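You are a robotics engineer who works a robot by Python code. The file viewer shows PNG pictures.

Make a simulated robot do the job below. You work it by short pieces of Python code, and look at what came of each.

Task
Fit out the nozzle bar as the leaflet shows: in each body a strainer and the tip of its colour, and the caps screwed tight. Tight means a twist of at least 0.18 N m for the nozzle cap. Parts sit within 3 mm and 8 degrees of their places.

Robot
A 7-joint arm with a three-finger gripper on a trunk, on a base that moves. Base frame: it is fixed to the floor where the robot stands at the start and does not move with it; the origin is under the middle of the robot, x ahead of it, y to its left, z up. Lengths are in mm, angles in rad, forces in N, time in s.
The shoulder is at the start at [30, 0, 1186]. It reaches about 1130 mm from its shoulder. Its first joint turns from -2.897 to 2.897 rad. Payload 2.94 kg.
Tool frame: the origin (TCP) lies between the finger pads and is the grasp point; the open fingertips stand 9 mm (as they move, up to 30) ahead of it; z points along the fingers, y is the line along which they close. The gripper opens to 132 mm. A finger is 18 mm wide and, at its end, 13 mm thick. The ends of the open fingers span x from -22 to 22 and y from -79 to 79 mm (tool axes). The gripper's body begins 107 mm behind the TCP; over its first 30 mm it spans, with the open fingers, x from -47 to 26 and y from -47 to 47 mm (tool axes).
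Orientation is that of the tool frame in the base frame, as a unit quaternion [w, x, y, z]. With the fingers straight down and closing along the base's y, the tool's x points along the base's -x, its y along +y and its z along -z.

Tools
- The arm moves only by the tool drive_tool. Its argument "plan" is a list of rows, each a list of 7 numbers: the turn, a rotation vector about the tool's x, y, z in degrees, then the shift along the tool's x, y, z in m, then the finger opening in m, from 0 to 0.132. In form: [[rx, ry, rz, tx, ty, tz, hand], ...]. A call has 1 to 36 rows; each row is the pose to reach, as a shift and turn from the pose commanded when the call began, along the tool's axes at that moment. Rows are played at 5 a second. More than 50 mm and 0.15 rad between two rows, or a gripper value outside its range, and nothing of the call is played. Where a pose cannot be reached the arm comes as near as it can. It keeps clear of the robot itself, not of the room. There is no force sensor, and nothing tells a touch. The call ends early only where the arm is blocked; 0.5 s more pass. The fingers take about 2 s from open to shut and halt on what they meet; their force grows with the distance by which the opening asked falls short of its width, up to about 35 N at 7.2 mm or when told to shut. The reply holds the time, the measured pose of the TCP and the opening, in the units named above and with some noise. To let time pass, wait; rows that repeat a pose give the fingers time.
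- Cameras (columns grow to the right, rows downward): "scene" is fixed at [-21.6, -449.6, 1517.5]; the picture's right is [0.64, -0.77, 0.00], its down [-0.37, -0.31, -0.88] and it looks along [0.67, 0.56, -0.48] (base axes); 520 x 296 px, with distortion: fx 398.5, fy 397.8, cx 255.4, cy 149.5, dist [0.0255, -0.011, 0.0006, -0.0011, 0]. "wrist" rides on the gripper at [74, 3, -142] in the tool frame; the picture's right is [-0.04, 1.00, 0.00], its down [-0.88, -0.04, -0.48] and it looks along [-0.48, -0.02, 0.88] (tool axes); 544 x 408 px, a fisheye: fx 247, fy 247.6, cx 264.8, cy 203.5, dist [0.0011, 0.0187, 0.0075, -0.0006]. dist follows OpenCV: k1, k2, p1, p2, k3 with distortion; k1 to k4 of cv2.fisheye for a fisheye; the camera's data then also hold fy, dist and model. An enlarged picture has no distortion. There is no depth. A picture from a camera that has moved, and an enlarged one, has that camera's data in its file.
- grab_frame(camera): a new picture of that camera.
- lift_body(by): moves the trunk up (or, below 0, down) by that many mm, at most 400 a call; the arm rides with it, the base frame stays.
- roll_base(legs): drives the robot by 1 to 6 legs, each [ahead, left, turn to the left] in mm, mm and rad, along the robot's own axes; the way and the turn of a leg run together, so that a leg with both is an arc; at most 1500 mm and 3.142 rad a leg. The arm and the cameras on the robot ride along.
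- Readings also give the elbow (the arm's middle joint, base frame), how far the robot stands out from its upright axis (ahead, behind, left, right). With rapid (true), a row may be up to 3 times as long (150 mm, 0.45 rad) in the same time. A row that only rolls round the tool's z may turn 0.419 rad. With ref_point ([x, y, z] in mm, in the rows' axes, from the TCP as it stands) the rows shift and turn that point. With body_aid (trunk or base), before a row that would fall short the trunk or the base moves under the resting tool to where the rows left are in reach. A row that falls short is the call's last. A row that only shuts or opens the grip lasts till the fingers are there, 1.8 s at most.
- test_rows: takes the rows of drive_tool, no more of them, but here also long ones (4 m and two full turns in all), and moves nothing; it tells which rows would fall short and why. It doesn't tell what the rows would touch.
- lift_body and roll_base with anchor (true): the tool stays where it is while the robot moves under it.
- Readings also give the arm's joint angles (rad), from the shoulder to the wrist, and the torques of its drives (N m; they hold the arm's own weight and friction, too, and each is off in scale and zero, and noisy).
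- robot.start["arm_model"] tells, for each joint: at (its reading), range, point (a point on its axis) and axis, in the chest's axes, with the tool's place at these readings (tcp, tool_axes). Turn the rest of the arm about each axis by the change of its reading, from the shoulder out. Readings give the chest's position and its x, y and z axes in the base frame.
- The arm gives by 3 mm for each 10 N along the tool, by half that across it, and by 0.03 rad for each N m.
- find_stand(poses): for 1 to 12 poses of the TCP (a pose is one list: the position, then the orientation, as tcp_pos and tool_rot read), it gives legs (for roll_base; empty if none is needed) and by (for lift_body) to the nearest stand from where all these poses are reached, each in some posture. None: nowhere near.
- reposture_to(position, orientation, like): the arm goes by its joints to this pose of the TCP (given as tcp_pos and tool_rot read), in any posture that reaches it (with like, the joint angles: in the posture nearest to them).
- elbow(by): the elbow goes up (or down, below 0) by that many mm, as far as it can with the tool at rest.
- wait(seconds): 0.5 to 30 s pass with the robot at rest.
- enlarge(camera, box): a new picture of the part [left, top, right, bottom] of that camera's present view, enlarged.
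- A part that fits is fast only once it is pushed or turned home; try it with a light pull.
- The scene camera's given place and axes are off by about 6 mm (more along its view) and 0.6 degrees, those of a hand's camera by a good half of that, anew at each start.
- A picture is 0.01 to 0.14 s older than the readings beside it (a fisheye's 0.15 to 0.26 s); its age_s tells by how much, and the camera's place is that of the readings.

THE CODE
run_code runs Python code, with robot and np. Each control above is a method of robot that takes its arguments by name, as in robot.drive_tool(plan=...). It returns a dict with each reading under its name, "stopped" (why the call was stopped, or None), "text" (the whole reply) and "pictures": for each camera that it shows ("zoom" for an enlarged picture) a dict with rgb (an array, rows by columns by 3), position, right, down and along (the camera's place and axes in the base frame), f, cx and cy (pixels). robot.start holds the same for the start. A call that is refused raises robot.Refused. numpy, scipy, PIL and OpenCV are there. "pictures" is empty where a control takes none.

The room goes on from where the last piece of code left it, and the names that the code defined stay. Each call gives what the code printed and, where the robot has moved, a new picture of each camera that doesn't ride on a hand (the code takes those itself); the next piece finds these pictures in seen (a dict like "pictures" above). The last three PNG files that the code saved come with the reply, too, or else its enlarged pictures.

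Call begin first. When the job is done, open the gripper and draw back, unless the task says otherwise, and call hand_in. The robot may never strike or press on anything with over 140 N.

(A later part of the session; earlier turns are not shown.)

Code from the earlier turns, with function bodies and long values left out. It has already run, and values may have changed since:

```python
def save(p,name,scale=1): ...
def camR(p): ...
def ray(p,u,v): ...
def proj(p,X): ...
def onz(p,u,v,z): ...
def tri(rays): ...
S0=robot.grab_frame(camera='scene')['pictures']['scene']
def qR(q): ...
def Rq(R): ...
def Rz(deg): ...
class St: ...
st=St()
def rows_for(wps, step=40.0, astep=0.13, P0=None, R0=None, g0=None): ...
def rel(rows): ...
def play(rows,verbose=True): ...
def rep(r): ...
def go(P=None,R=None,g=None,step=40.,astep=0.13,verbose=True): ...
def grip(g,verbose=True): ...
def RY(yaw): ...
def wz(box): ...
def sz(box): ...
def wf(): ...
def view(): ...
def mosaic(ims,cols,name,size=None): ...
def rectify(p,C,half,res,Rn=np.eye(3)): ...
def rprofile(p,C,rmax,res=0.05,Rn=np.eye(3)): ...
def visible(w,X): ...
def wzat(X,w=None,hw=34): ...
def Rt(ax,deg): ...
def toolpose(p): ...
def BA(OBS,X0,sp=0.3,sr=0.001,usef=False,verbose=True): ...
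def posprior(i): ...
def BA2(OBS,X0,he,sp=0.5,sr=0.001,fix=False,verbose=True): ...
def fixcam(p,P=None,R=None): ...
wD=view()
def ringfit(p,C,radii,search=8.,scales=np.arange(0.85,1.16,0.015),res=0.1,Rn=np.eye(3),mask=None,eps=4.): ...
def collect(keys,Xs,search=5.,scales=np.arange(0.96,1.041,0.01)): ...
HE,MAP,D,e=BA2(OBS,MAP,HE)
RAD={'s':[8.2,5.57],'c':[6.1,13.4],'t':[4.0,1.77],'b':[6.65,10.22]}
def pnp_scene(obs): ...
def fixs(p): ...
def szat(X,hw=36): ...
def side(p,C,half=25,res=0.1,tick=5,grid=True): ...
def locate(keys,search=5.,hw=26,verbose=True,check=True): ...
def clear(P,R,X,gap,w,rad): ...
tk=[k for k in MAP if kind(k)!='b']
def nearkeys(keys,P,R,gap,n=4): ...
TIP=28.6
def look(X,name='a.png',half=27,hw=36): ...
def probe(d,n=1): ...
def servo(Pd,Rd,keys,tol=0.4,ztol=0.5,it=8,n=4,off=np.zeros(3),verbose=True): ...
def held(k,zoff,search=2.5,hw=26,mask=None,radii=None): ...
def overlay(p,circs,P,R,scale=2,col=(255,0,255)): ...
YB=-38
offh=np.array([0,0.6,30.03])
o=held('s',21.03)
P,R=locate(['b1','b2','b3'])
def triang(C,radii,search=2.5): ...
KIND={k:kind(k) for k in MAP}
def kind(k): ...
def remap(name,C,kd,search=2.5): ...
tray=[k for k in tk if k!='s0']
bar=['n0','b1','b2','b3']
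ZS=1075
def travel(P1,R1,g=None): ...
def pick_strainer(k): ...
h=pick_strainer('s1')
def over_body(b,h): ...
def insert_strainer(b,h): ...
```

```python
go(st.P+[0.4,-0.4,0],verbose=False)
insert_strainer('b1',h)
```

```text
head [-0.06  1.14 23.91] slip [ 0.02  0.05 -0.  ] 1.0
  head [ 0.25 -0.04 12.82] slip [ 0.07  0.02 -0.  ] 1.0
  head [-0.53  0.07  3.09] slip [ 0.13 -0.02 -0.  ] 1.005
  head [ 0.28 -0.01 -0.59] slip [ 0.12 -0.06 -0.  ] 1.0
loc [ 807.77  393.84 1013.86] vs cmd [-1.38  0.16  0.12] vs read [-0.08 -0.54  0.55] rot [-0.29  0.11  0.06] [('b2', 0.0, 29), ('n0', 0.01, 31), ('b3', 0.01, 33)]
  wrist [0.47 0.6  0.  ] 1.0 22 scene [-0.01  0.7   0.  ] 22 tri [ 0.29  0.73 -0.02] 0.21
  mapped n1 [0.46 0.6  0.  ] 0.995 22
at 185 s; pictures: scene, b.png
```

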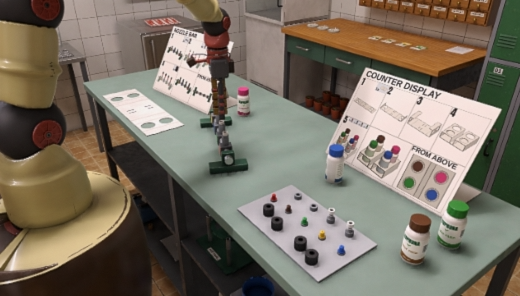

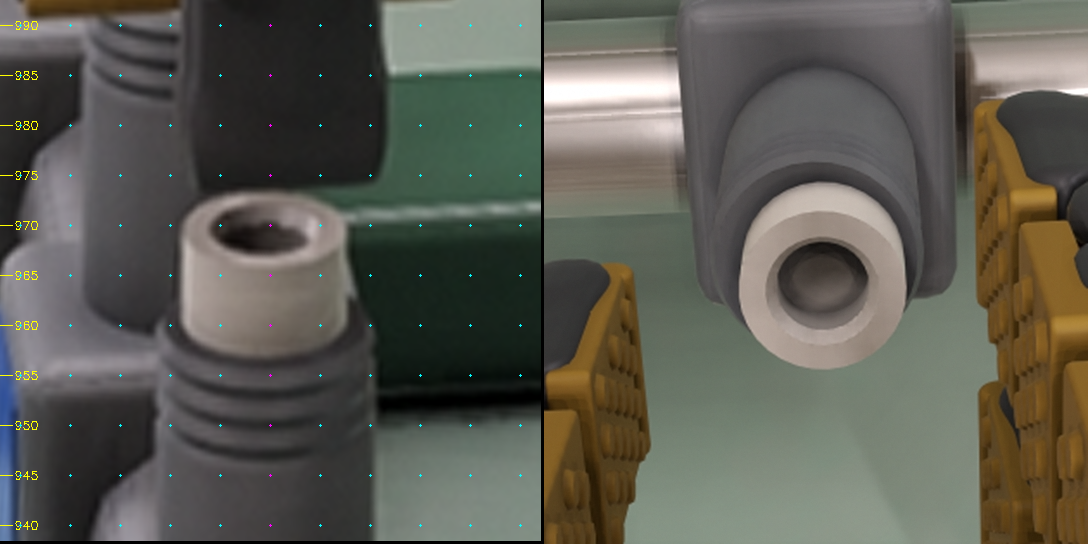

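```python
h=pick_strainer('s2')
import shutil; shutil.copy('a.png','c.png')
assert abs(h[0])<0.6 and abs(h[1]-0.75)<0.5
over_body('b2',h)
```

```text
servo 0 err [ 1.76  1.04 -0.33] rot [ 0.05 -0.   -0.08] ['s2', 's3', 'green']
 servo 1 err [-0.74 -0.29  0.5 ] rot [ 0.07  0.02 -0.09] ['s2', 's3', 'green']
 servo 0 err [-0.76  0.26  1.29] rot [ 0.06 -0.03 -0.09] ['s2', 's3', 'green']
 servo 1 err [-0.25 -0.06  0.32] rot [ 0.06 -0.02 -0.06] ['s2', 's3', 'green']
tcp [704.1, -82.8, 925.6] err [-1.7  0.1  1.4] rot err [-0.22 -0.06 -0.09] gap 15.4 q [0.68, 0.46, 0.56, 1.39, 0.0, 0.73, -1.21] tau [-0.46, -38.01, -27.16, -12.39, 0.12, 0.09, 0.02]
loc [704.53 -83.01 925.93] vs cmd [-1.25 -0.12  1.78] vs read [ 0.54 -0.47  0.49] rot [-0.07 -0.07 -0.05] [('s3', 0.06, 26), ('yellow', 0.05, 42), ('green', 0.02, 50)]
loc [705.07 -83.42 965.27] vs cmd [-0.71 -0.53  1.11] vs read [ 0.1  -0.95  0.53] rot [-0.16 -0.1  -0.08] [('s3', 0.06, 26), ('green', 0.02, 52), ('yellow', 0.04, 43)]
held [-0.7742  0.608  21.2675] 1.0 21.450706387267125 gap 15.4
Traceback (most recent call last):
  File "code37", line 4, in <module>
    assert abs(h[0])<0.6 and abs(h[1]-0.75)<0.5
           ^^^^^^^^^^^^^^^^^^^^^^^^^^^^^^^^^^^^
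AssertionError
at 201 s; pictures: scene, a.png, c.png
```

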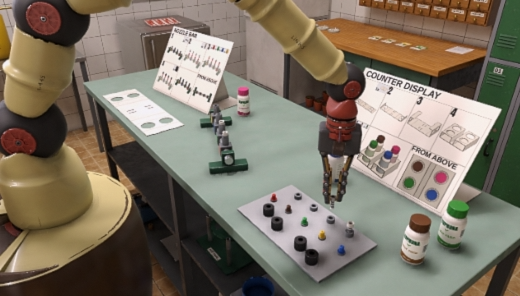

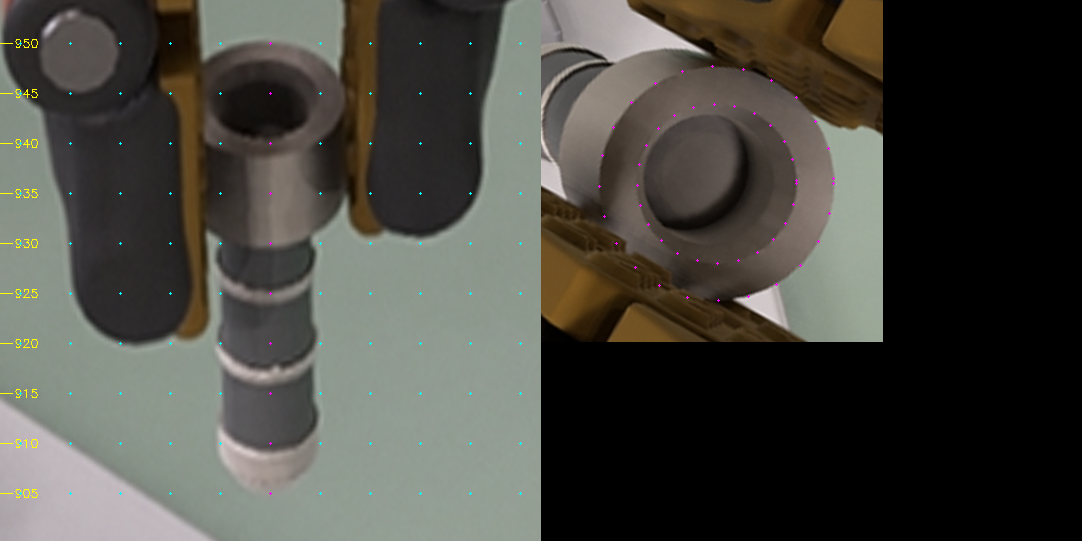

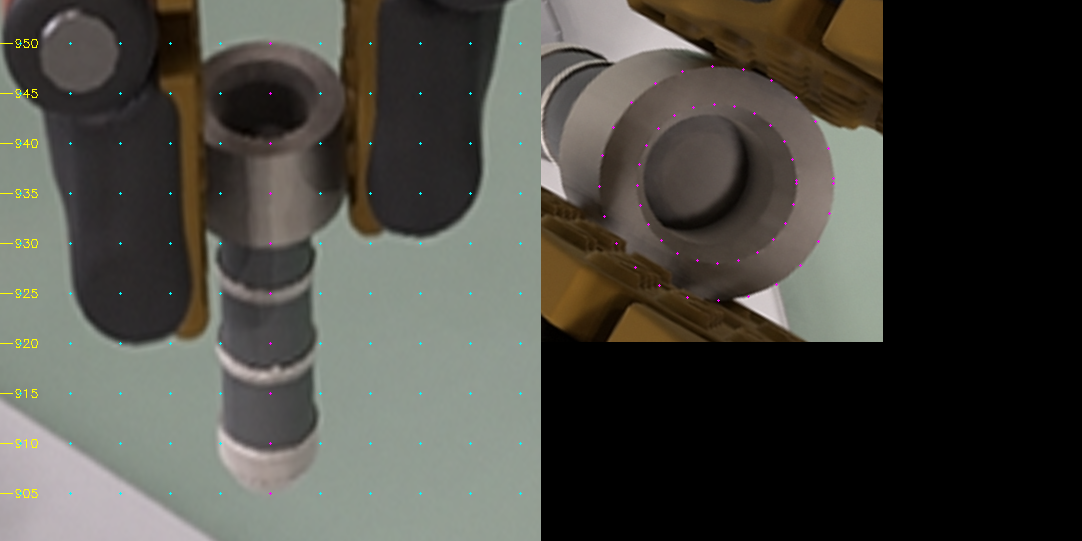

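```python
over_body('b2',h)
```

```text
servo 0 err [-0.05  1.01 -1.92] rot [-0.32  0.19 -0.17] ['n1', 'b3', 'n0']
 servo 1 err [-0.   -0.34  0.05] rot [-0.11 -0.19  0.34] ['n1', 'b3', 'n0']
 servo 0 err [ 0.62 -1.43  0.33] rot [-0.07 -0.16  0.34] ['n1', 'b3', 'n0']
 servo 1 err [-0.43  0.63 -0.21] rot [0.08 0.13 0.01] ['n1', 'b3', 'n0']
 servo 2 err [-0.56 -0.71  0.13] rot [0.08 0.11 0.02] ['n1', 'b3', 'n0']
 servo 3 err [ 0.01 -0.23  0.29] rot [0.07 0.11 0.02] ['n1', 'b3', 'n0']
held [-0.7518  0.6643 21.2657] 1.0 19.52813318280279
at 214 s; pictures: scene, a.png
```

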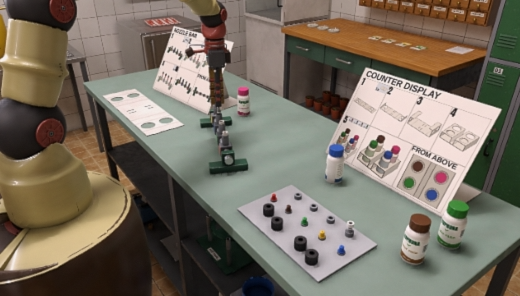

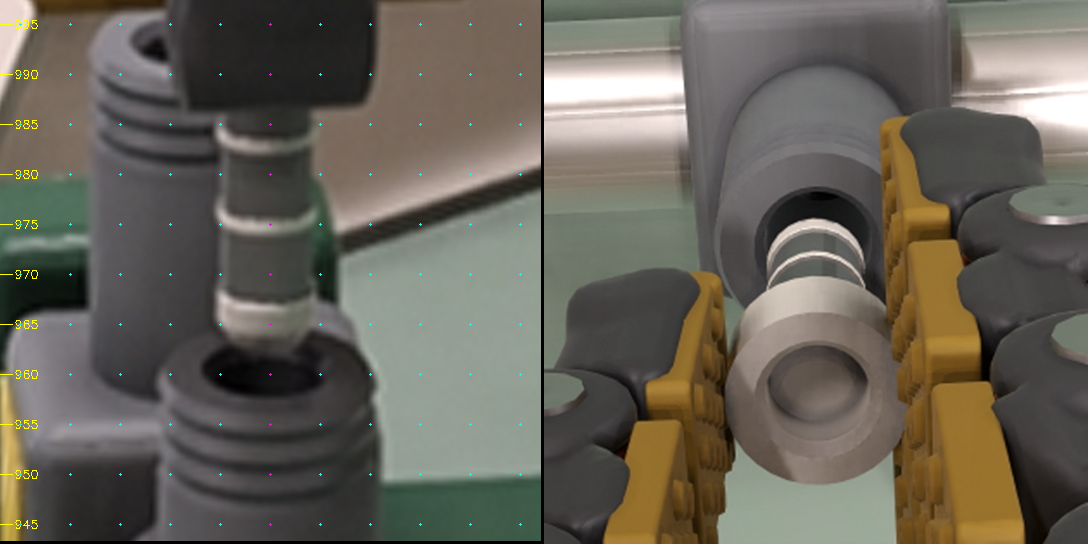

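```python
insert_strainer('b2',h)
h=pick_strainer('s3')
```

```text
head [ 0.64  0.27 22.19] slip [ 0.02  0.06 -0.  ] 1.0
  head [-0.01 -0.46 12.28] slip [ 0.07  0.06 -0.  ] 1.0
  head [-0.37  0.29  2.12] slip [ 0.1   0.06 -0.  ] 1.0
  head [-0.1   0.44 -0.36] slip [ 0.09  0.05 -0.  ] 1.0
loc [ 856.45  457.76 1014.3 ] vs cmd [-1.41  0.76 -0.64] vs read [-0.26 -0.11  0.02] rot [-0.21  0.12  0.15] [('b3', 0.02, 34), ('n1', 0.05, 25), ('n0', 0.03, 36)]
  wrist [0.54 0.25 0.  ] 1.0 22 scene [0.52 0.59 0.  ] 19 tri [0.42 0.35 0.14] 0.1
  mapped n2 [0.54 0.25 0.  ] 1.0 21
 servo 0 err [0.19 0.11 0.61] rot [ 0.    0.19 -0.19] ['s3', 'blue', 'yellow']
 servo 0 err [ 0.49 -0.02  0.82] rot [-0.04  0.25 -0.21] ['s3', 'blue', 'yellow']
 servo 1 err [ 0.23  0.59 -0.74] rot [ 0.02  0.24 -0.23] ['s3', 'blue', 'yellow']
 servo 2 err [-0.65  0.05  0.12] rot [-0.09 -0.37  0.32] ['s3', 'blue', 'yellow']
 servo 3 err [-0.46 -0.24 -0.57] rot [-0.07 -0.46  0.28] ['s3', 'blue', 'yellow']
 servo 4 err [0.25 0.25 0.06] rot [ 0.11  0.3  -0.19] ['s3', 'blue', 'yellow']
tcp [688.9, -142.9, 925.9] err [-2.6  0.2  1.3] rot err [-0.1   0.12  0.03] gap 15.4 q [0.76, 0.53, 0.52, 1.3, -0.0, 0.79, -1.29] tau [-0.73, -39.02, -28.35, -13.37, 0.19, 0.03, 0.04]
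loc [ 690.5  -143.23  925.56] vs cmd [-1.01 -0.1   0.92] vs read [0.65 0.31 0.08] rot [-0.03  0.08 -0.09] [('yellow', 0.01, 49), ('blue', 0.03, 38), ('green', 0.04, 36)]
loc [ 689.91 -142.44  964.58] vs cmd [-1.61  0.69 -0.06] vs read [ 0.06 -0.09 -0.01] rot [-0.03  0.07 -0.1 ] [('yellow', 0.01, 49), ('blue', 0.01, 39), ('green', 0.01, 35)]
held [ 0.5678  0.7183 20.957 ] 1.0 22.62890854766252 gap 15.4
at 240 s; pictures: scene, b.png, a.png
```

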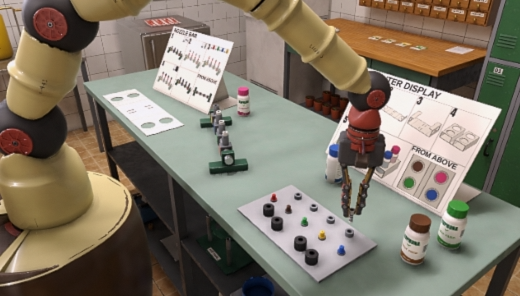

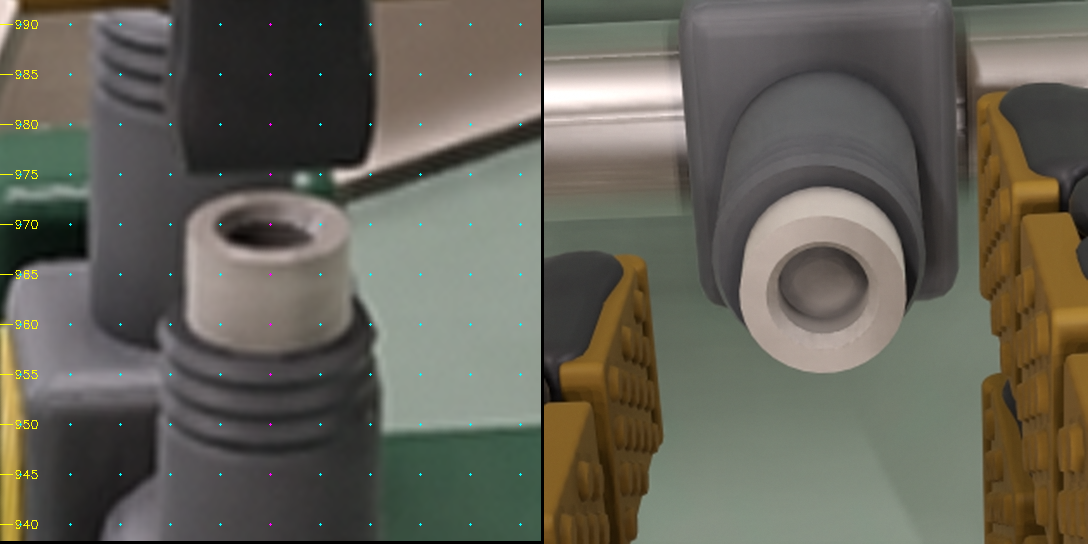

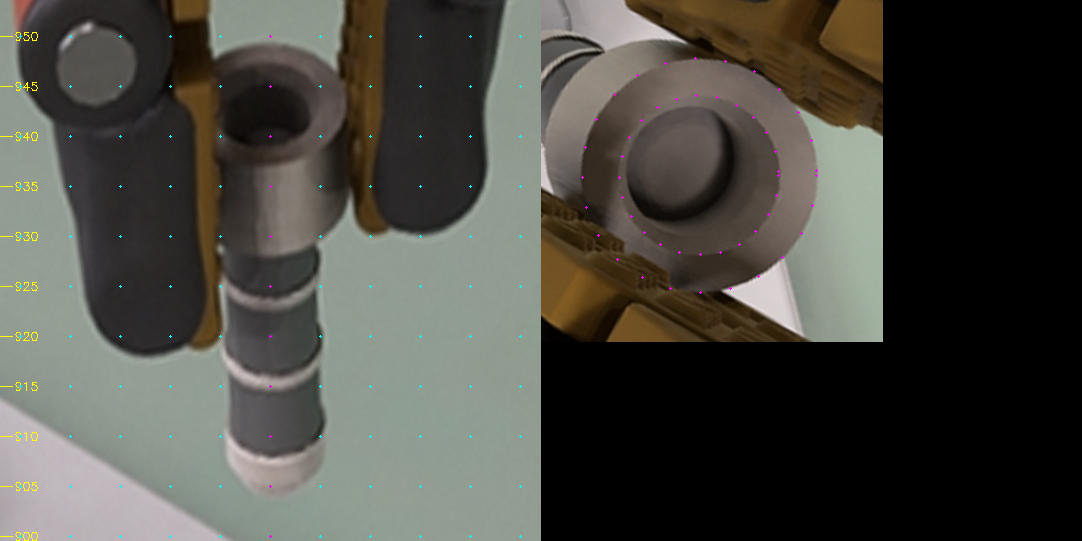

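```python
S1=fixs(S0)
print('leaflet corner',onz(S1,205,113,860),onz(S1,153,88,860),'pink',onz(S1,243,113,860))
print('top corner',tri([ray(S1,233,42),ray(fixcam(wD),929/2,735/2)]))
assert abs(h[0])<1 and abs(h[1]-0.75)<0.5
over_body('b3',h)
```

```text
leaflet corner [986.8241 670.4354 860.    ] [1034.1154 1072.3107  860.    ] pink [1084.7604  550.9876  860.    ]
top corner (array([1632.4408, 1120.9226,  969.6487]), [17.81524325642048, 17.815243256420032])
 servo 0 err [-1.13  1.81  1.19] rot [-0.16  0.11  0.11] ['n2', 'n1', 'n0']
 servo 1 err [-0.46 -0.94 -1.39] rot [-0.19  0.11  0.12] ['n2', 'n1', 'n0']
 servo 0 err [ 0.52 -0.4   0.15] rot [-0.14  0.14  0.13] ['n2', 'n1', 'n0']
 servo 1 err [ 0.46 -0.4   0.13] rot [-0.14  0.15  0.13] ['n2', 'n1', 'n0']
 servo 2 err [ 0.45 -0.4   0.13] rot [-0.14  0.15  0.13] ['n2', 'n1', 'n0']
 servo 3 err [-0.    0.43 -0.74] rot [ 0.18 -0.14 -0.39] ['n2', 'n1', 'n0']
held [ 0.5688  0.8109 20.9602] 1.005 19.222816438554723
at 252 s; pictures: scene, a.png
```

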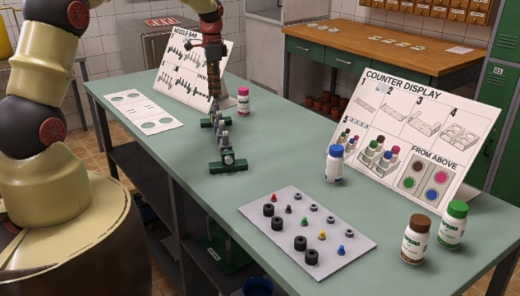

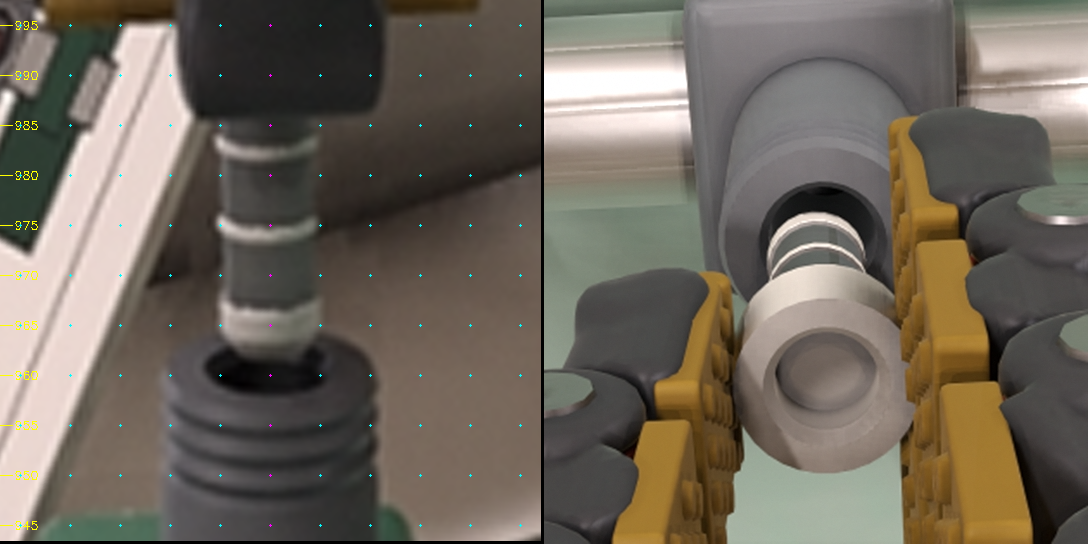

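```python
insert_strainer('b3',h)
k='red'
Pd=np.r_[MAP[k][:2],MAP[k][2]+TIP+6]
travel(Pd-st.bias,RY(30),28)
P,R=servo(Pd,RY(30),tray,tol=1.0,ztol=1,it=4,n=3)
look(MAP[k]-[0,0,5],'a.png')
```

```text
head [-0.24  0.32 24.01] slip [0.   0.11 0.01] 1.005
  head [-0.71  0.34 11.84] slip [0.04 0.04 0.  ] 1.01
  head [-0.6   0.2   1.93] slip [0.04 0.03 0.  ] 1.01
  head [ 0.42 -0.31 -0.7 ] slip [-0.08 -0.01  0.01] 1.005
loc [ 906.12  517.25 1012.85] vs cmd [-2.36 -1.12 -1.06] vs read [0.02 0.59 0.67] rot [-0.01  0.23 -0.13] [('n2', 0.04, 28), ('n1', 0.04, 38)]
  wrist [0.66 0.25 0.  ] 0.995 23 scene [1.18 0.76 0.  ] 21 tri [0.64 0.28 0.27] 0.07
  mapped n3 [0.66 0.25 0.  ] 0.995 22
 servo 0 err [-0.49  0.39  0.09] rot [-0.03 -0.01 -0.15] ['red', 'c0', 'brown']
at 267 s; pictures: scene, b.png, a.png
```

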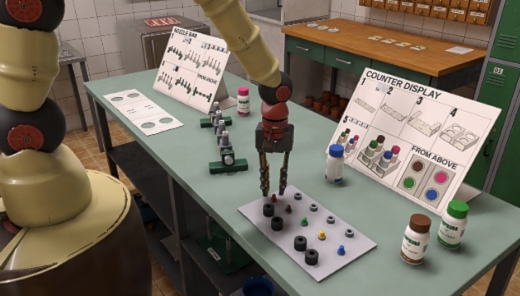

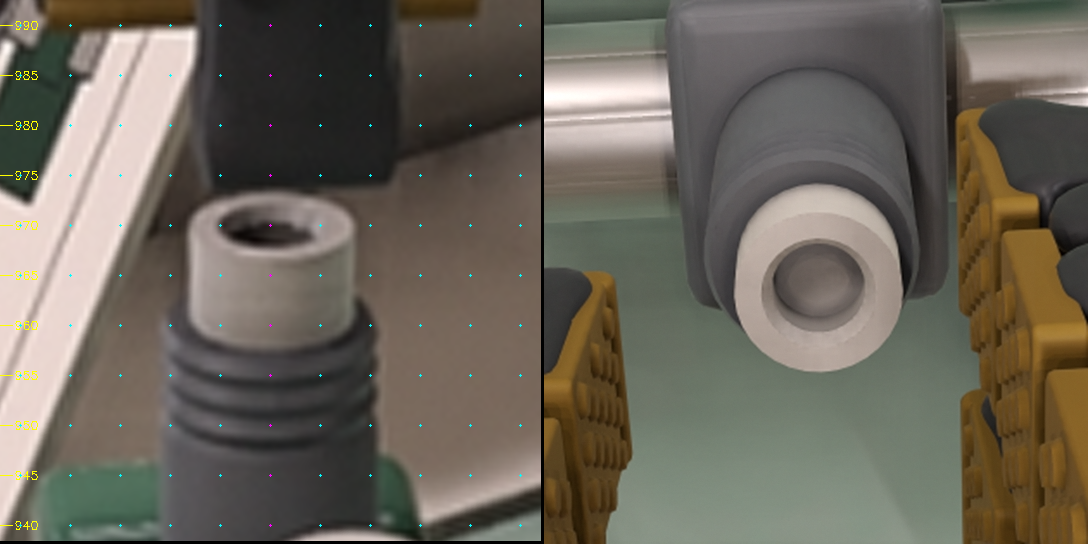

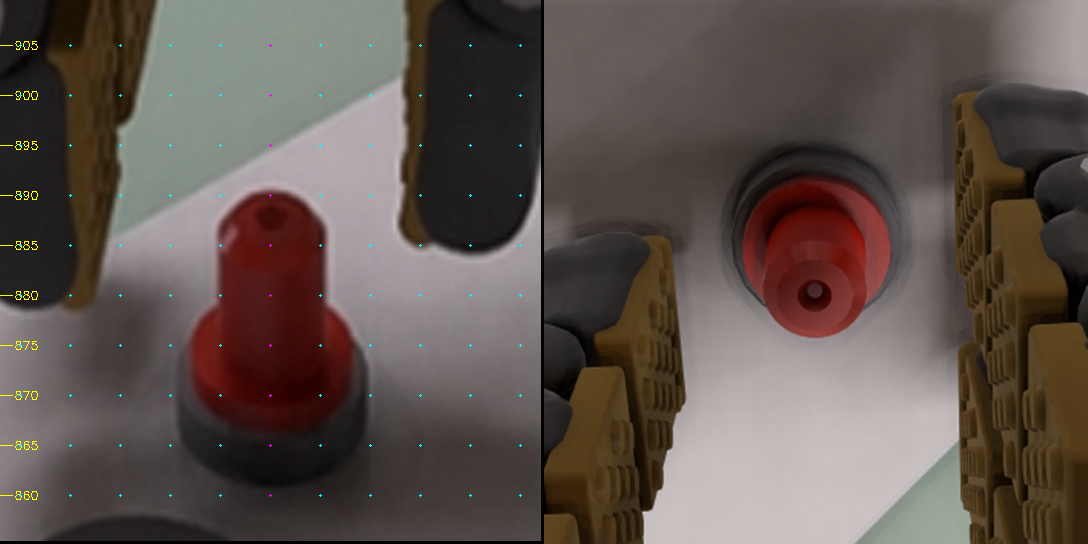

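```python
offt=np.array([0,1.1,0])
Pd=np.r_[MAP[k][:2],MAP[k][2]-11.6+TIP]
go(Pd-st.bias-st.R@offt,step=6,verbose=False)
P,R=servo(Pd,RY(30),tray,off=offt,tol=0.35,ztol=0.5,n=3,it=10)
grip(14,False); grip(6.5)
P,R=locate(['c0','brown','c1']); zoff=P[2]-MAP[k][2]
o=held('t',zoff); print('held',o['tool'],o['sc'],o['score'],'moved',o['X']-MAP[k])
look(MAP[k]-[0,0,5],'a.png',hw=26)
grip(24)
P,R=locate(['c0','brown','c1'])
o=held('t',zoff); print('released',o['tool'],o['sc'],o['score'],'moved',o['X']-MAP[k])
look(MAP[k]-[0,0,5],'b.png',hw=26)
```

```text
servo 0 err [-1.22 -0.45  0.46] rot [-0.1  -0.03 -0.15] ['red', 'c0', 'brown']
 servo 1 err [-0.01  0.58 -0.26] rot [-0.06 -0.02 -0.17] ['red', 'c0', 'brown']
 servo 2 err [-0.02  0.86 -0.25] rot [-0.05 -0.02 -0.17] ['red', 'c0', 'brown']
 servo 3 err [ 0.23 -0.57 -0.91] rot [-0.09  0.05 -0.21] ['red', 'c0', 'brown']
 servo 4 err [-1.14  0.49 -0.  ] rot [-0.01  0.08  0.34] ['red', 'c0', 'brown']
 servo 5 err [ 0.24 -0.28  0.61] rot [ 0.02  0.18 -0.09] ['red', 'c0', 'brown']
 servo 6 err [ 0.63  1.1  -0.06] rot [ 0.03  0.17 -0.15] ['red', 'c0', 'brown']
 servo 7 err [ 0.25  0.44 -0.89] rot [ 0.07  0.15 -0.15] ['red', 'c0', 'brown']
 servo 8 err [ 0.18 -0.17 -0.28] rot [-0.01  0.16 -0.12] ['red', 'c0', 'brown']
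tcp [685.2, 82.0, 904.3] err [-2.5  2.1  0.3] rot err [-0.44  0.12 -0.11] gap 9.0 q [0.45, 0.27, 0.68, 1.64, -0.0, 0.54, -0.98] tau [-0.35, -30.11, -24.73, -10.55, 0.19, -0.09, -0.04]
loc [685.06  81.15 904.65] vs cmd [-2.66  1.28  0.63] vs read [-0.35 -0.28  0.31] rot [-0.29  0.13 -0.03] [('c0', 0.04, 31), ('brown', 0.09, 24), ('c1', 0.04, 24)]
held [-0.4189  0.5426 17.1082] 0.99 23.70511346879708 moved [ 0.8044 -0.516   0.0001]
tcp [685.7, 82.1, 904.5] err [-2.   2.2  0.5] rot err [-0.33  0.15 -0.11] gap 24.0 q [0.45, 0.27, 0.68, 1.64, -0.0, 0.55, -0.98] tau [-0.32, -30.95, -24.55, -10.18, 0.15, 0.1, -0.03]
loc [685.4   81.14 904.9 ] vs cmd [-2.32  1.27  0.87] vs read [-0.34 -0.3   0.32] rot [-0.26  0.17 -0.04] [('c0', 0.05, 32), ('brown', 0.08, 24), ('c1', 0.03, 24)]
released [ 0.077   0.9611 17.109 ] 0.995 21.9806213908586 moved [ 0.4948 -0.402   0.2468]
at 281 s; pictures: scene, a.png, b.png
```

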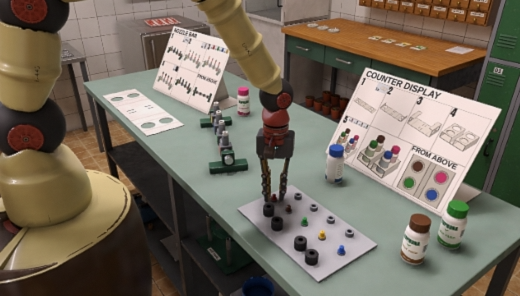

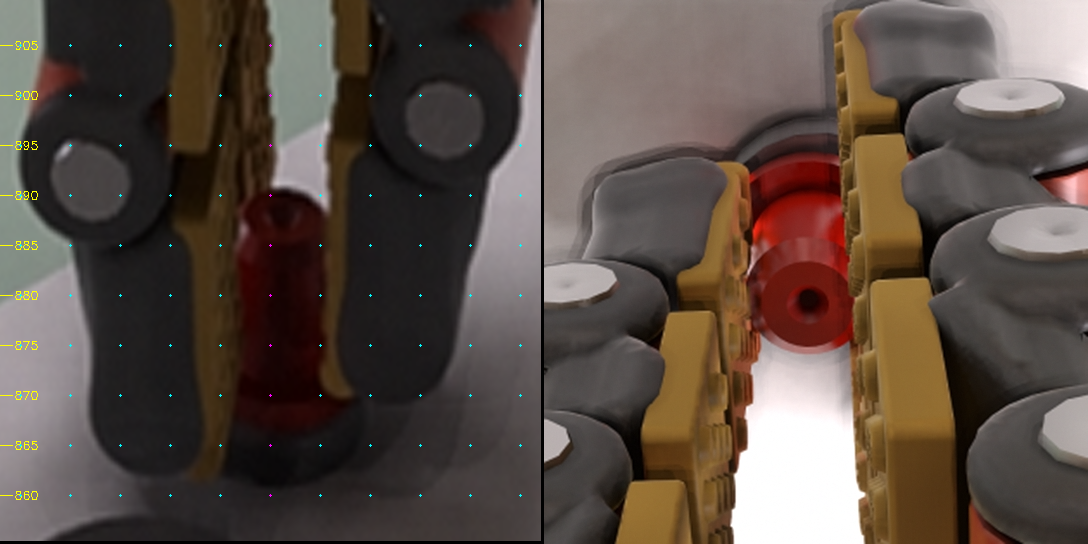

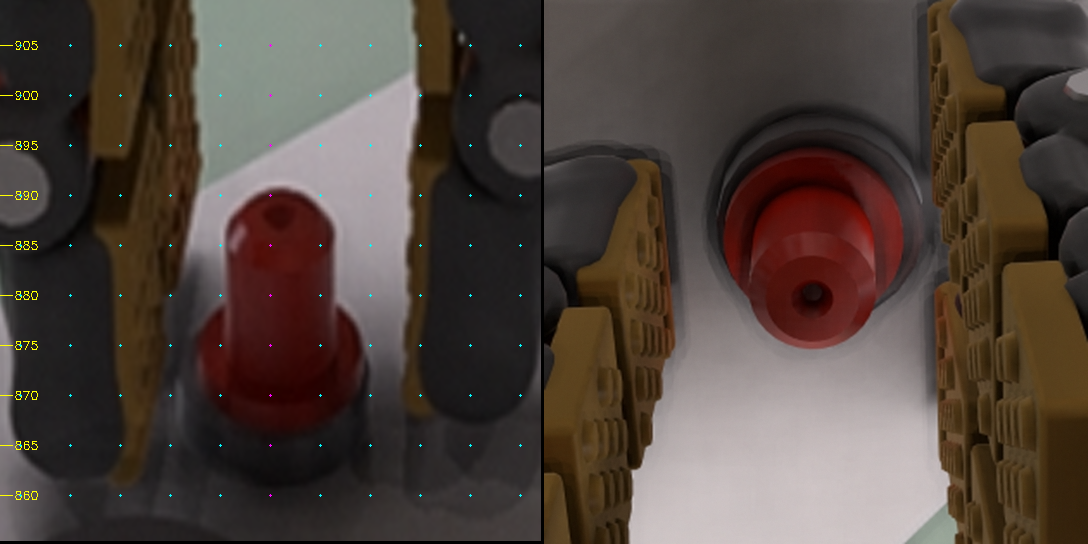

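```python
grip(14,False); grip(6.5)
P,R=locate(['c0','brown','c1']); zoff=P[2]-MAP[k][2]
tray.remove(k)
go(st.P+[0,0,9],step=3,verbose=False); go(st.P+[0,0,31],step=10,verbose=False)
P,R=locate(nearkeys(tray,st.P,st.R,9,3),check=False)
o=held('t',zoff); print('held',o['tool'],o['sc'],o['score']); h=o['tool']
C=P+R@[0,0,28]; a=side(szat(C,26),C,16,res=0.06,tick=2); mosaic([a,o['vis']],2,'a.png'); print(P[2]-zoff)
```

```text
tcp [685.5, 82.2, 904.6] err [-2.2  2.3  0.6] rot err [ 0.18  0.04 -0.11] gap 9.0 q [0.46, 0.27, 0.68, 1.64, 0.01, 0.55, -1.0] tau [-0.11, -30.65, -24.77, -10.7, 0.11, 0.05, -0.08]
loc [685.26  81.18 904.99] vs cmd [-2.45  1.31  0.96] vs read [-0.81 -0.11 -0.34] rot [ 0.15 -0.04 -0.06] [('c0', 0.06, 32), ('brown', 0.1, 24), ('c1', 0.03, 25)]
loc [685.53  81.27 944.68] vs cmd [-2.18  1.4   0.65] vs read [-0.3   0.09  1.03] rot [ 0.21 -0.   -0.04] [('brown', 0.21, 22), ('c0', 0.03, 33), ('c1', 0.11, 23)]
held [-0.088   0.6946 17.4458] 1.0 19.47478108294517
927.2345894475513
at 286 s; pictures: scene, a.png
```

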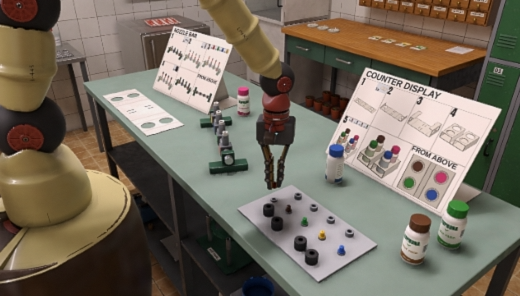

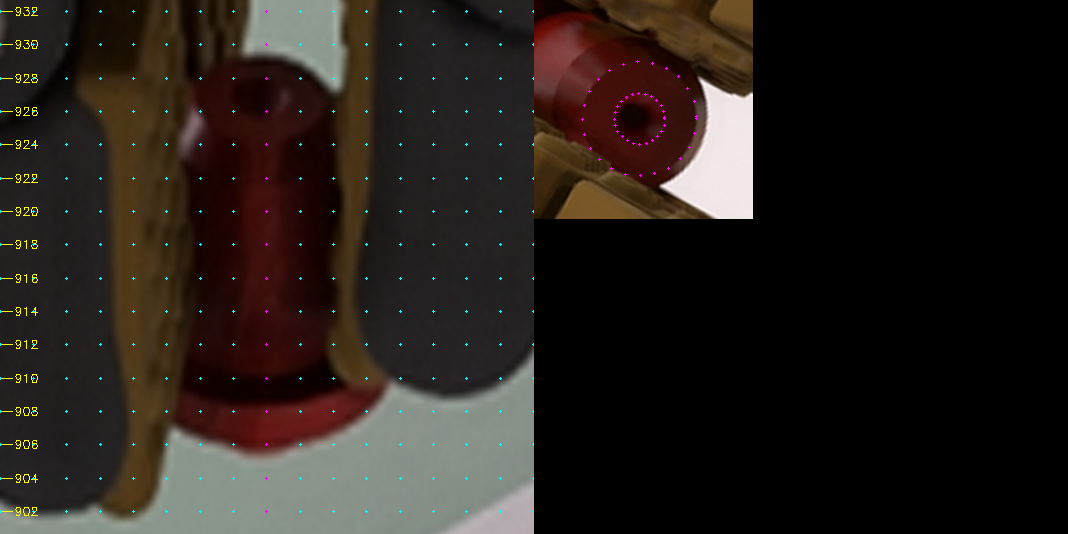

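```python
def over_str(i,h):
    off=np.array([h[0],h[1]-0.2,h[2]+20.]); B=MAP['n%d'%i]; ks=[k for k in bar if k!='n%d'%i]
    travel(B+[0,0,off[2]+12]-st.bias,RY(YB))
    servo(B+[0,0,12],RY(YB),ks,off=off,tol=1.2,ztol=1.5,it=3,n=3)
    go(B+[0,0,2.]-st.bias-st.R@off,step=5,verbose=False)
    P,R=servo(B+[0,0,2.],RY(YB),ks,off=off,tol=0.4,ztol=0.8,it=10,n=3)
    o=held('t',h[2]); print('held',o['tool'],o['sc'],o['score'])
    look(B+[0,0,4],'a.png',half=18,hw=26)
over_str(0,h)
```

```text
servo 0 err [ 0.8  -0.89 -0.32] rot [-0.1  -0.03  0.07] ['n1', 'n2', 'n3']
 servo 0 err [ 0.74 -0.81 -0.26] rot [-0.03 -0.04  0.09] ['n1', 'n2']
 servo 1 err [0.44 0.4  0.25] rot [-0.08  0.03  0.02] ['n1', 'n2']
 servo 2 err [-0.23 -0.29 -0.4 ] rot [-0.03 -0.02  0.07] ['n1', 'n2']
held [-0.1171  0.7332 17.4457] 1.0 22.26681430967923
at 295 s; pictures: scene, a.png
```

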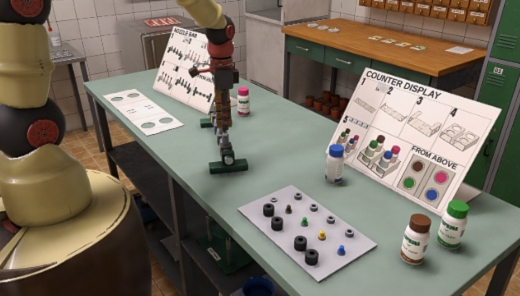

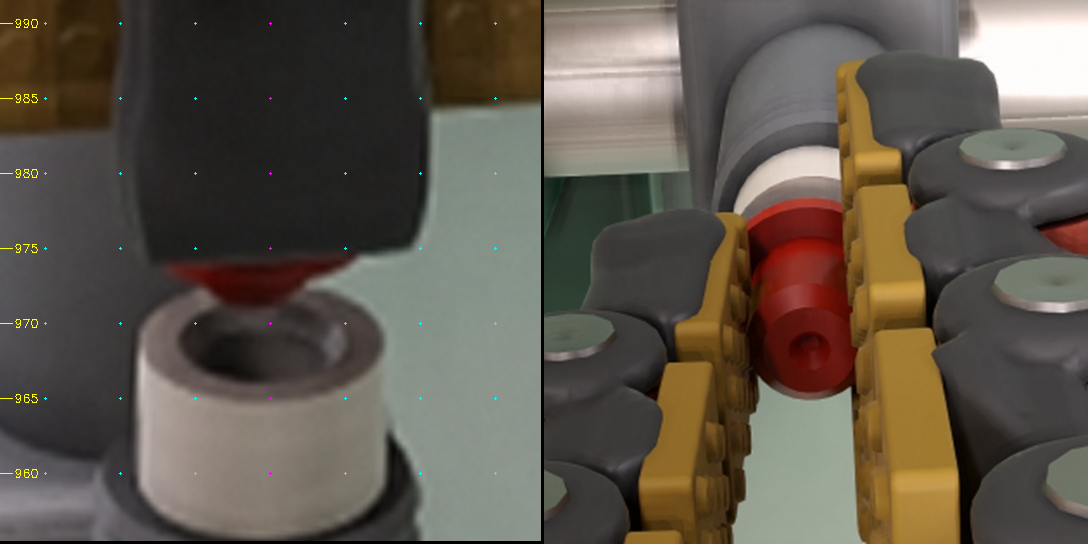

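```python
def insert_tip(i,h):
    offh=np.array([h[0],h[1]-0.15,h[2]+15.8]); B=MAP['n%d'%i]; bar.remove('n%d'%i)
    def chk():
        P,R=locate(nearkeys(bar,st.P,st.R,9,3),check=False,verbose=False); o=held('t',h[2]); e=P+R@offh-B
        print('  flange',np.round(e,2),'slip',np.round(o['tool']-h,2),round(o['sc'],3))
        assert np.linalg.norm(o['tool']-h)<0.7,'slipped'
        return e
    go(st.P+[0,0,-4],step=4,verbose=False); e=chk()
    for j in range(3):
        go(st.P+[-e[0]*.6,-e[1]*.6,-(e[2]+0.8)],step=2,verbose=False); e=chk()
        if e[2]<0.1 and np.linalg.norm(e[:2])<0.9: break
    grip(24,False); go(st.P+[0,0,12],step=4,verbose=False); go(st.P+[0,0,18],step=9,verbose=False)
    locate(nearkeys(bar,st.P,st.R,24,3),check=False)
    triang(B+[0,0,15.8],RAD['t']); remap('t%d'%i,B+[0,0,15.8],'t'); bar.append('t%d'%i)
    look(B+[0,0,3],'b.png',half=22,hw=28)
insert_tip(0,h)
```

```text
flange [-0.58 -0.4   1.66] slip [-0.02  0.04 -0.  ] 1.0
  flange [ 0.59  0.42 -0.23] slip [-0.02  0.04 -0.  ] 1.0
loc [ 758.65  330.59 1032.24] vs cmd [-1.3   0.01 -0.27] vs read [ 0.93 -0.54 -0.06] rot [-0.16 -0.02  0.07] [('n1', 0.03, 36), ('n2', 0.06, 36), ('n3', 0.04, 32)]
  wrist [-0.3   0.71  0.  ] 0.99 22 scene [-1.54 -0.34  0.  ] 16 tri [-0.29  0.67 -0.68] 0.2
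  mapped t0 [-0.27  0.75  0.  ] 0.99 21
at 301 s; pictures: scene, b.png
```

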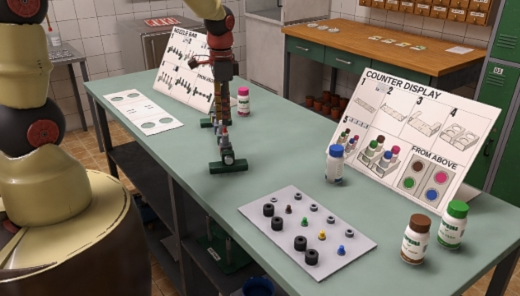

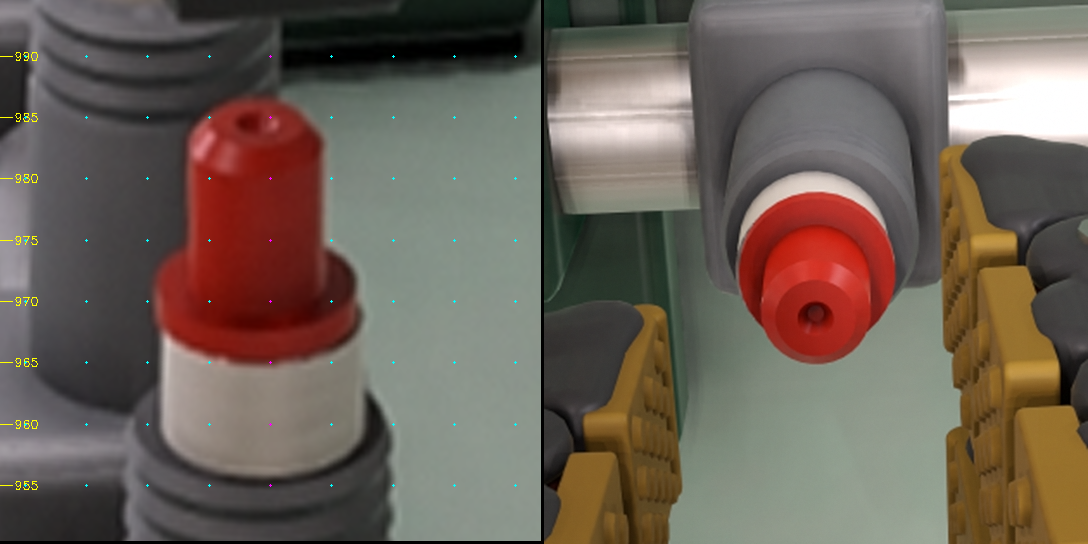

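```python
def pick_tip(k):
    offt=np.array([0,0.75,0])
    Pd=np.r_[MAP[k][:2],MAP[k][2]-11.4+TIP]
    travel(Pd+[0,0,17]-st.bias,RY(30),28)
    servo(Pd+[0,0,17],RY(30),tray,off=offt,tol=1.5,ztol=2,it=3,n=3)
    go(Pd-st.bias-st.R@offt,step=6,verbose=False)
    servo(Pd,RY(30),tray,off=offt,tol=0.45,ztol=0.5,n=3,it=12)
    tray.remove(k)
    grip(14,False); grip(6.5)
    P,R=locate(nearkeys(tray,st.Pt,st.Rt,9,3),check=False); zoff=P[2]-MAP[k][2]
    go(st.P+[0,0,9],step=3,verbose=False); go(st.P+[0,0,31],step=10,verbose=False)
    P,R=locate(nearkeys(tray,st.P,st.R,9,3),check=False)
    o=held('t',zoff); print('held',o['tool'],o['sc'],o['score'],'gap',st.last['finger_gap'])
    C=P+R@[0,0,28]; a=side(szat(C,26),C,16,res=0.06,tick=2); mosaic([a,o['vis']],2,'c.png')
    return o['tool']
h=pick_tip('green')
assert abs(h[0])<1 and abs(h[1]-0.7)<0.5
over_str(1,h)
```

```text
servo 0 err [-1.1  -1.59  0.94] rot [-0.01  0.04  0.13] ['green', 'yellow', 'c1']
 servo 1 err [-0.31  1.59  0.19] rot [-0.05  0.06  0.11] ['green', 'yellow', 'c1']
 servo 2 err [-0.07  0.07 -0.58] rot [0.02 0.03 0.13] ['green', 'yellow', 'c1']
 servo 0 err [1.24 1.6  0.46] rot [0.02 0.13 0.1 ] ['green', 'yellow', 'c1']
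 servo 1 err [-0.65 -0.48 -0.36] rot [0.02 0.12 0.12] ['green', 'yellow', 'c1']
 servo 2 err [-0.69 -0.6  -0.36] rot [0.02 0.11 0.11] ['green', 'yellow', 'c1']
 servo 3 err [0.56 0.16 0.53] rot [-0.02  0.11  0.1 ] ['green', 'yellow', 'c1']
 servo 4 err [0.45 0.22 0.54] rot [-0.02  0.11  0.1 ] ['green', 'yellow', 'c1']
 servo 5 err [-0.64  0.14  0.74] rot [0.03 0.1  0.12] ['green', 'yellow', 'c1']
 servo 6 err [-0.55  0.79 -0.03] rot [0.01 0.04 0.12] ['green', 'yellow', 'c1']
 servo 7 err [-0.54  0.59  0.  ] rot [0.   0.04 0.12] ['green', 'yellow', 'c1']
 servo 8 err [-0.53  0.56  0.03] rot [0.   0.04 0.12] ['green', 'yellow', 'c1']
 servo 9 err [-0.19  0.38  0.19] rot [0.   0.04 0.12] ['green', 'yellow', 'c1']
tcp [655.1, -38.9, 904.9] err [-2.2  0.4  1.5] rot err [-0.11 -0.03  0.16] gap 8.9 q [0.67, 0.35, 0.64, 1.55, -0.0, 0.6, -1.21] tau [-0.47, -32.83, -26.18, -11.16, 0.11, 0.11, 0.01]
loc [654.59 -38.58 905.31] vs cmd [-2.73  0.74  1.94] vs read [-0.43  0.21  0.21] rot [-0.09  0.09  0.14] [('yellow', 0.06, 25), ('c1', 0.02, 54), ('c2', 0.07, 24)]
loc [655.28 -38.79 944.89] vs cmd [-2.04  0.52  1.51] vs read [-0.63 -0.11  0.13] rot [-0.06 -0.02  0.16] [('yellow', 0.03, 26), ('c1', 0.03, 55), ('c2', 0.05, 23)]
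held [ 0.4339  0.6284 17.7545] 1.0 17.17568024769728 gap 8.9
 servo 0 err [ 1.61 -1.   -0.87] rot [-0.35  0.12  0.19] ['n2', 't0', 'n3']
 servo 1 err [ 0.42 -0.57 -0.31] rot [-0.01 -0.15 -0.29] ['n2', 't0', 'n3']
 servo 0 err [-0.8   0.11  0.28] rot [-0.06 -0.16 -0.3 ] ['n2', 't0', 'n3']
 servo 1 err [-0.57  1.08 -0.44] rot [0.07 0.1  0.01] ['n2', 't0', 'n3']
 servo 2 err [-0.15 -0.47 -0.11] rot [ 0.05  0.12 -0.  ] ['n2', 't0', 'n3']
 servo 3 err [ 0.23 -0.13  0.15] rot [ 0.05  0.12 -0.  ] ['n2', 't0', 'n3']
held [ 0.332   0.6666 17.7548] 0.995 19.038148518016968
at 336 s; pictures: scene, c.png, a.png
```

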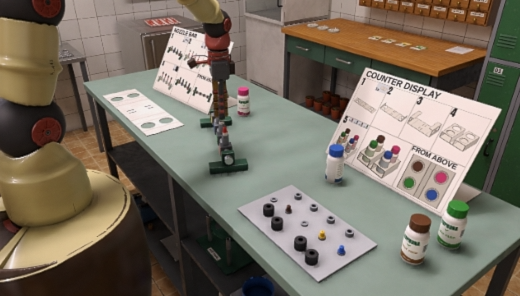

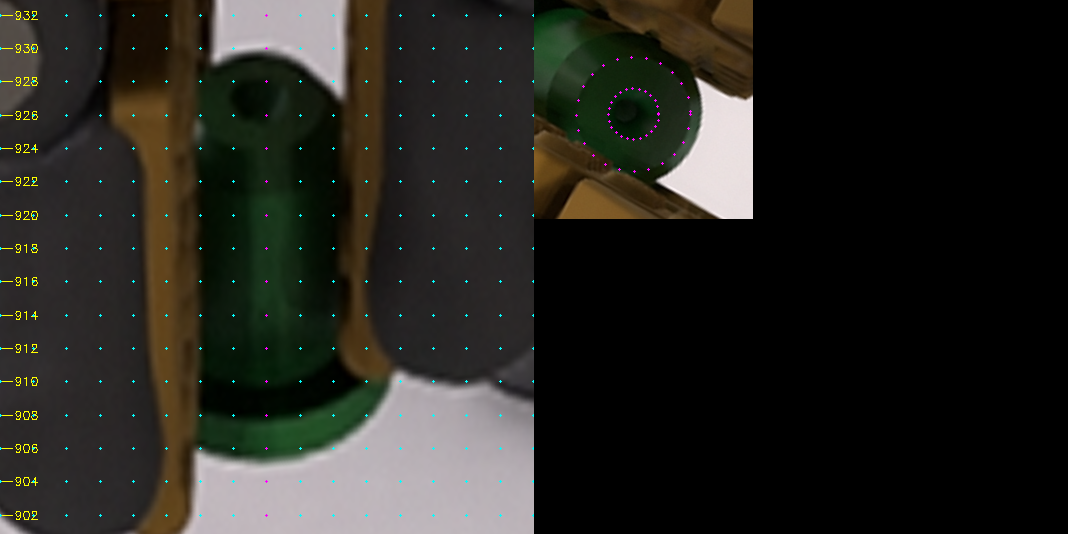

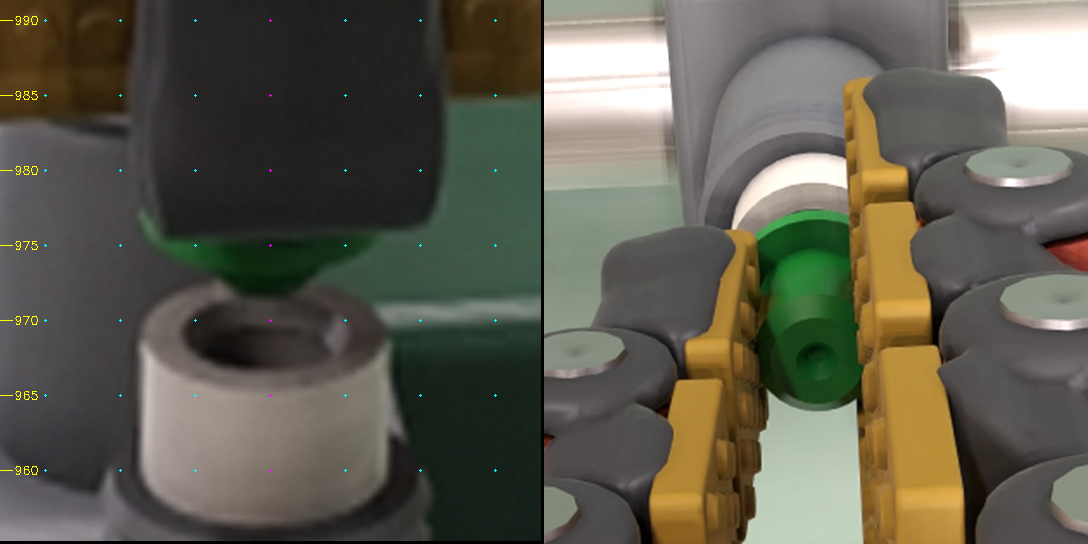

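```python
insert_tip(1,h)
h=pick_tip('blue')
assert abs(h[0])<1 and abs(h[1]-0.7)<0.5
over_str(2,h)
```

```text
flange [ 0.26 -0.04  3.28] slip [-0.17 -0.03  0.  ] 0.995
  flange [ 0.59  0.16 -0.98] slip [-0.19 -0.04 -0.  ] 0.995
loc [ 808.33  394.83 1030.54] vs cmd [-2.02  0.4  -0.17] vs read [ 0.25 -0.57 -0.02] rot [-0.3   0.14 -0.06] [('n2', 0.04, 33), ('t0', 0.01, 24), ('n3', 0.03, 31)]
  wrist [0.28 0.35 0.  ] 0.99 20 scene [-0.65 -0.32  0.  ] 13 tri [ 0.24  0.36 -0.42] 0.18
  mapped t1 [0.33 0.39 0.  ] 0.995 20
 servo 0 err [-0.5   0.7   2.38] rot [-0.2  -0.03 -0.18] ['blue', 'c3', 'c2']
 servo 1 err [-0.39  0.96  0.46] rot [-0.2  -0.03  0.36] ['blue', 'c3', 'c2']
 servo 0 err [-0.09  1.2  -0.41] rot [-0.23  0.05  0.37] ['blue', 'c3', 'c2']
 servo 1 err [ 0.58 -0.8  -1.37] rot [-0.15  0.1  -0.15] ['blue', 'c3', 'c2']
 servo 2 err [-0.44 -0.99 -0.36] rot [ 0.28 -0.19 -0.19] ['blue', 'c3', 'c2']
 servo 3 err [ 0.08  0.14 -0.55] rot [0.15 0.11 0.19] ['blue', 'c3', 'c2']
 servo 4 err [ 0.25  0.16 -0.56] rot [0.15 0.1  0.19] ['blue', 'c3', 'c2']
 servo 5 err [ 0.02  0.03 -0.62] rot [-0.18 -0.16 -0.33] ['blue', 'c3', 'c2']
 servo 6 err [ 0.19 -0.3  -0.47] rot [-0.08 -0.09  0.09] ['blue', 'c3', 'c2']
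tcp [624.3, -158.7, 905.4] err [-2.4  0.8  1.2] rot err [-0.01  0.02  0.06] gap 9.2 q [0.85, 0.48, 0.57, 1.39, 0.0, 0.7, -1.39] tau [-0.22, -37.28, -27.29, -12.4, 0.11, 0.11, -0.05]
loc [ 624.93 -159.19  905.04] vs cmd [-1.79  0.28  0.87] vs read [-0.14 -0.21 -0.33] rot [0.02 0.02 0.1 ] [('c3', 0.13, 56), ('c2', 0.5, 52), ('c1', 0.06, 46)]
loc [ 625.05 -160.03  946.84] vs cmd [-1.66 -0.55  2.67] vs read [ 0.49 -0.81 -0.51] rot [-0.01 -0.03  0.07] [('c3', 0.1, 57), ('c2', 0.37, 50), ('c1', 0.06, 48)]
held [ 0.4257  0.666  17.3902] 0.995 20.552509827797145 gap 9.2
 servo 0 err [ 2.12 -1.59 -1.54] rot [-0.28 -0.06 -0.1 ] ['t1', 'n3', 't0']
 servo 1 err [-0.68  0.79  0.42] rot [-0.3  -0.07 -0.1 ] ['t1', 'n3', 't0']
 servo 0 err [-1.3   0.85  0.98] rot [-0.28 -0.02 -0.12] ['t1', 'n3', 't0']
 servo 1 err [-0.94  0.39  0.39] rot [0.04 0.36 0.4 ] ['t1', 'n3', 't0']
 servo 2 err [-1.11  0.28 -0.42] rot [ 0.39  0.05 -0.12] ['t1', 'n3', 't0']
 servo 3 err [ 0.1  -0.08 -0.14] rot [-0.12 -0.23 -0.1 ] ['t1', 'n3', 't0']
held [-0.0195  0.8328 17.391 ] 0.99 20.29727324816798
at 376 s; pictures: scene, b.png, c.png, a.png
```

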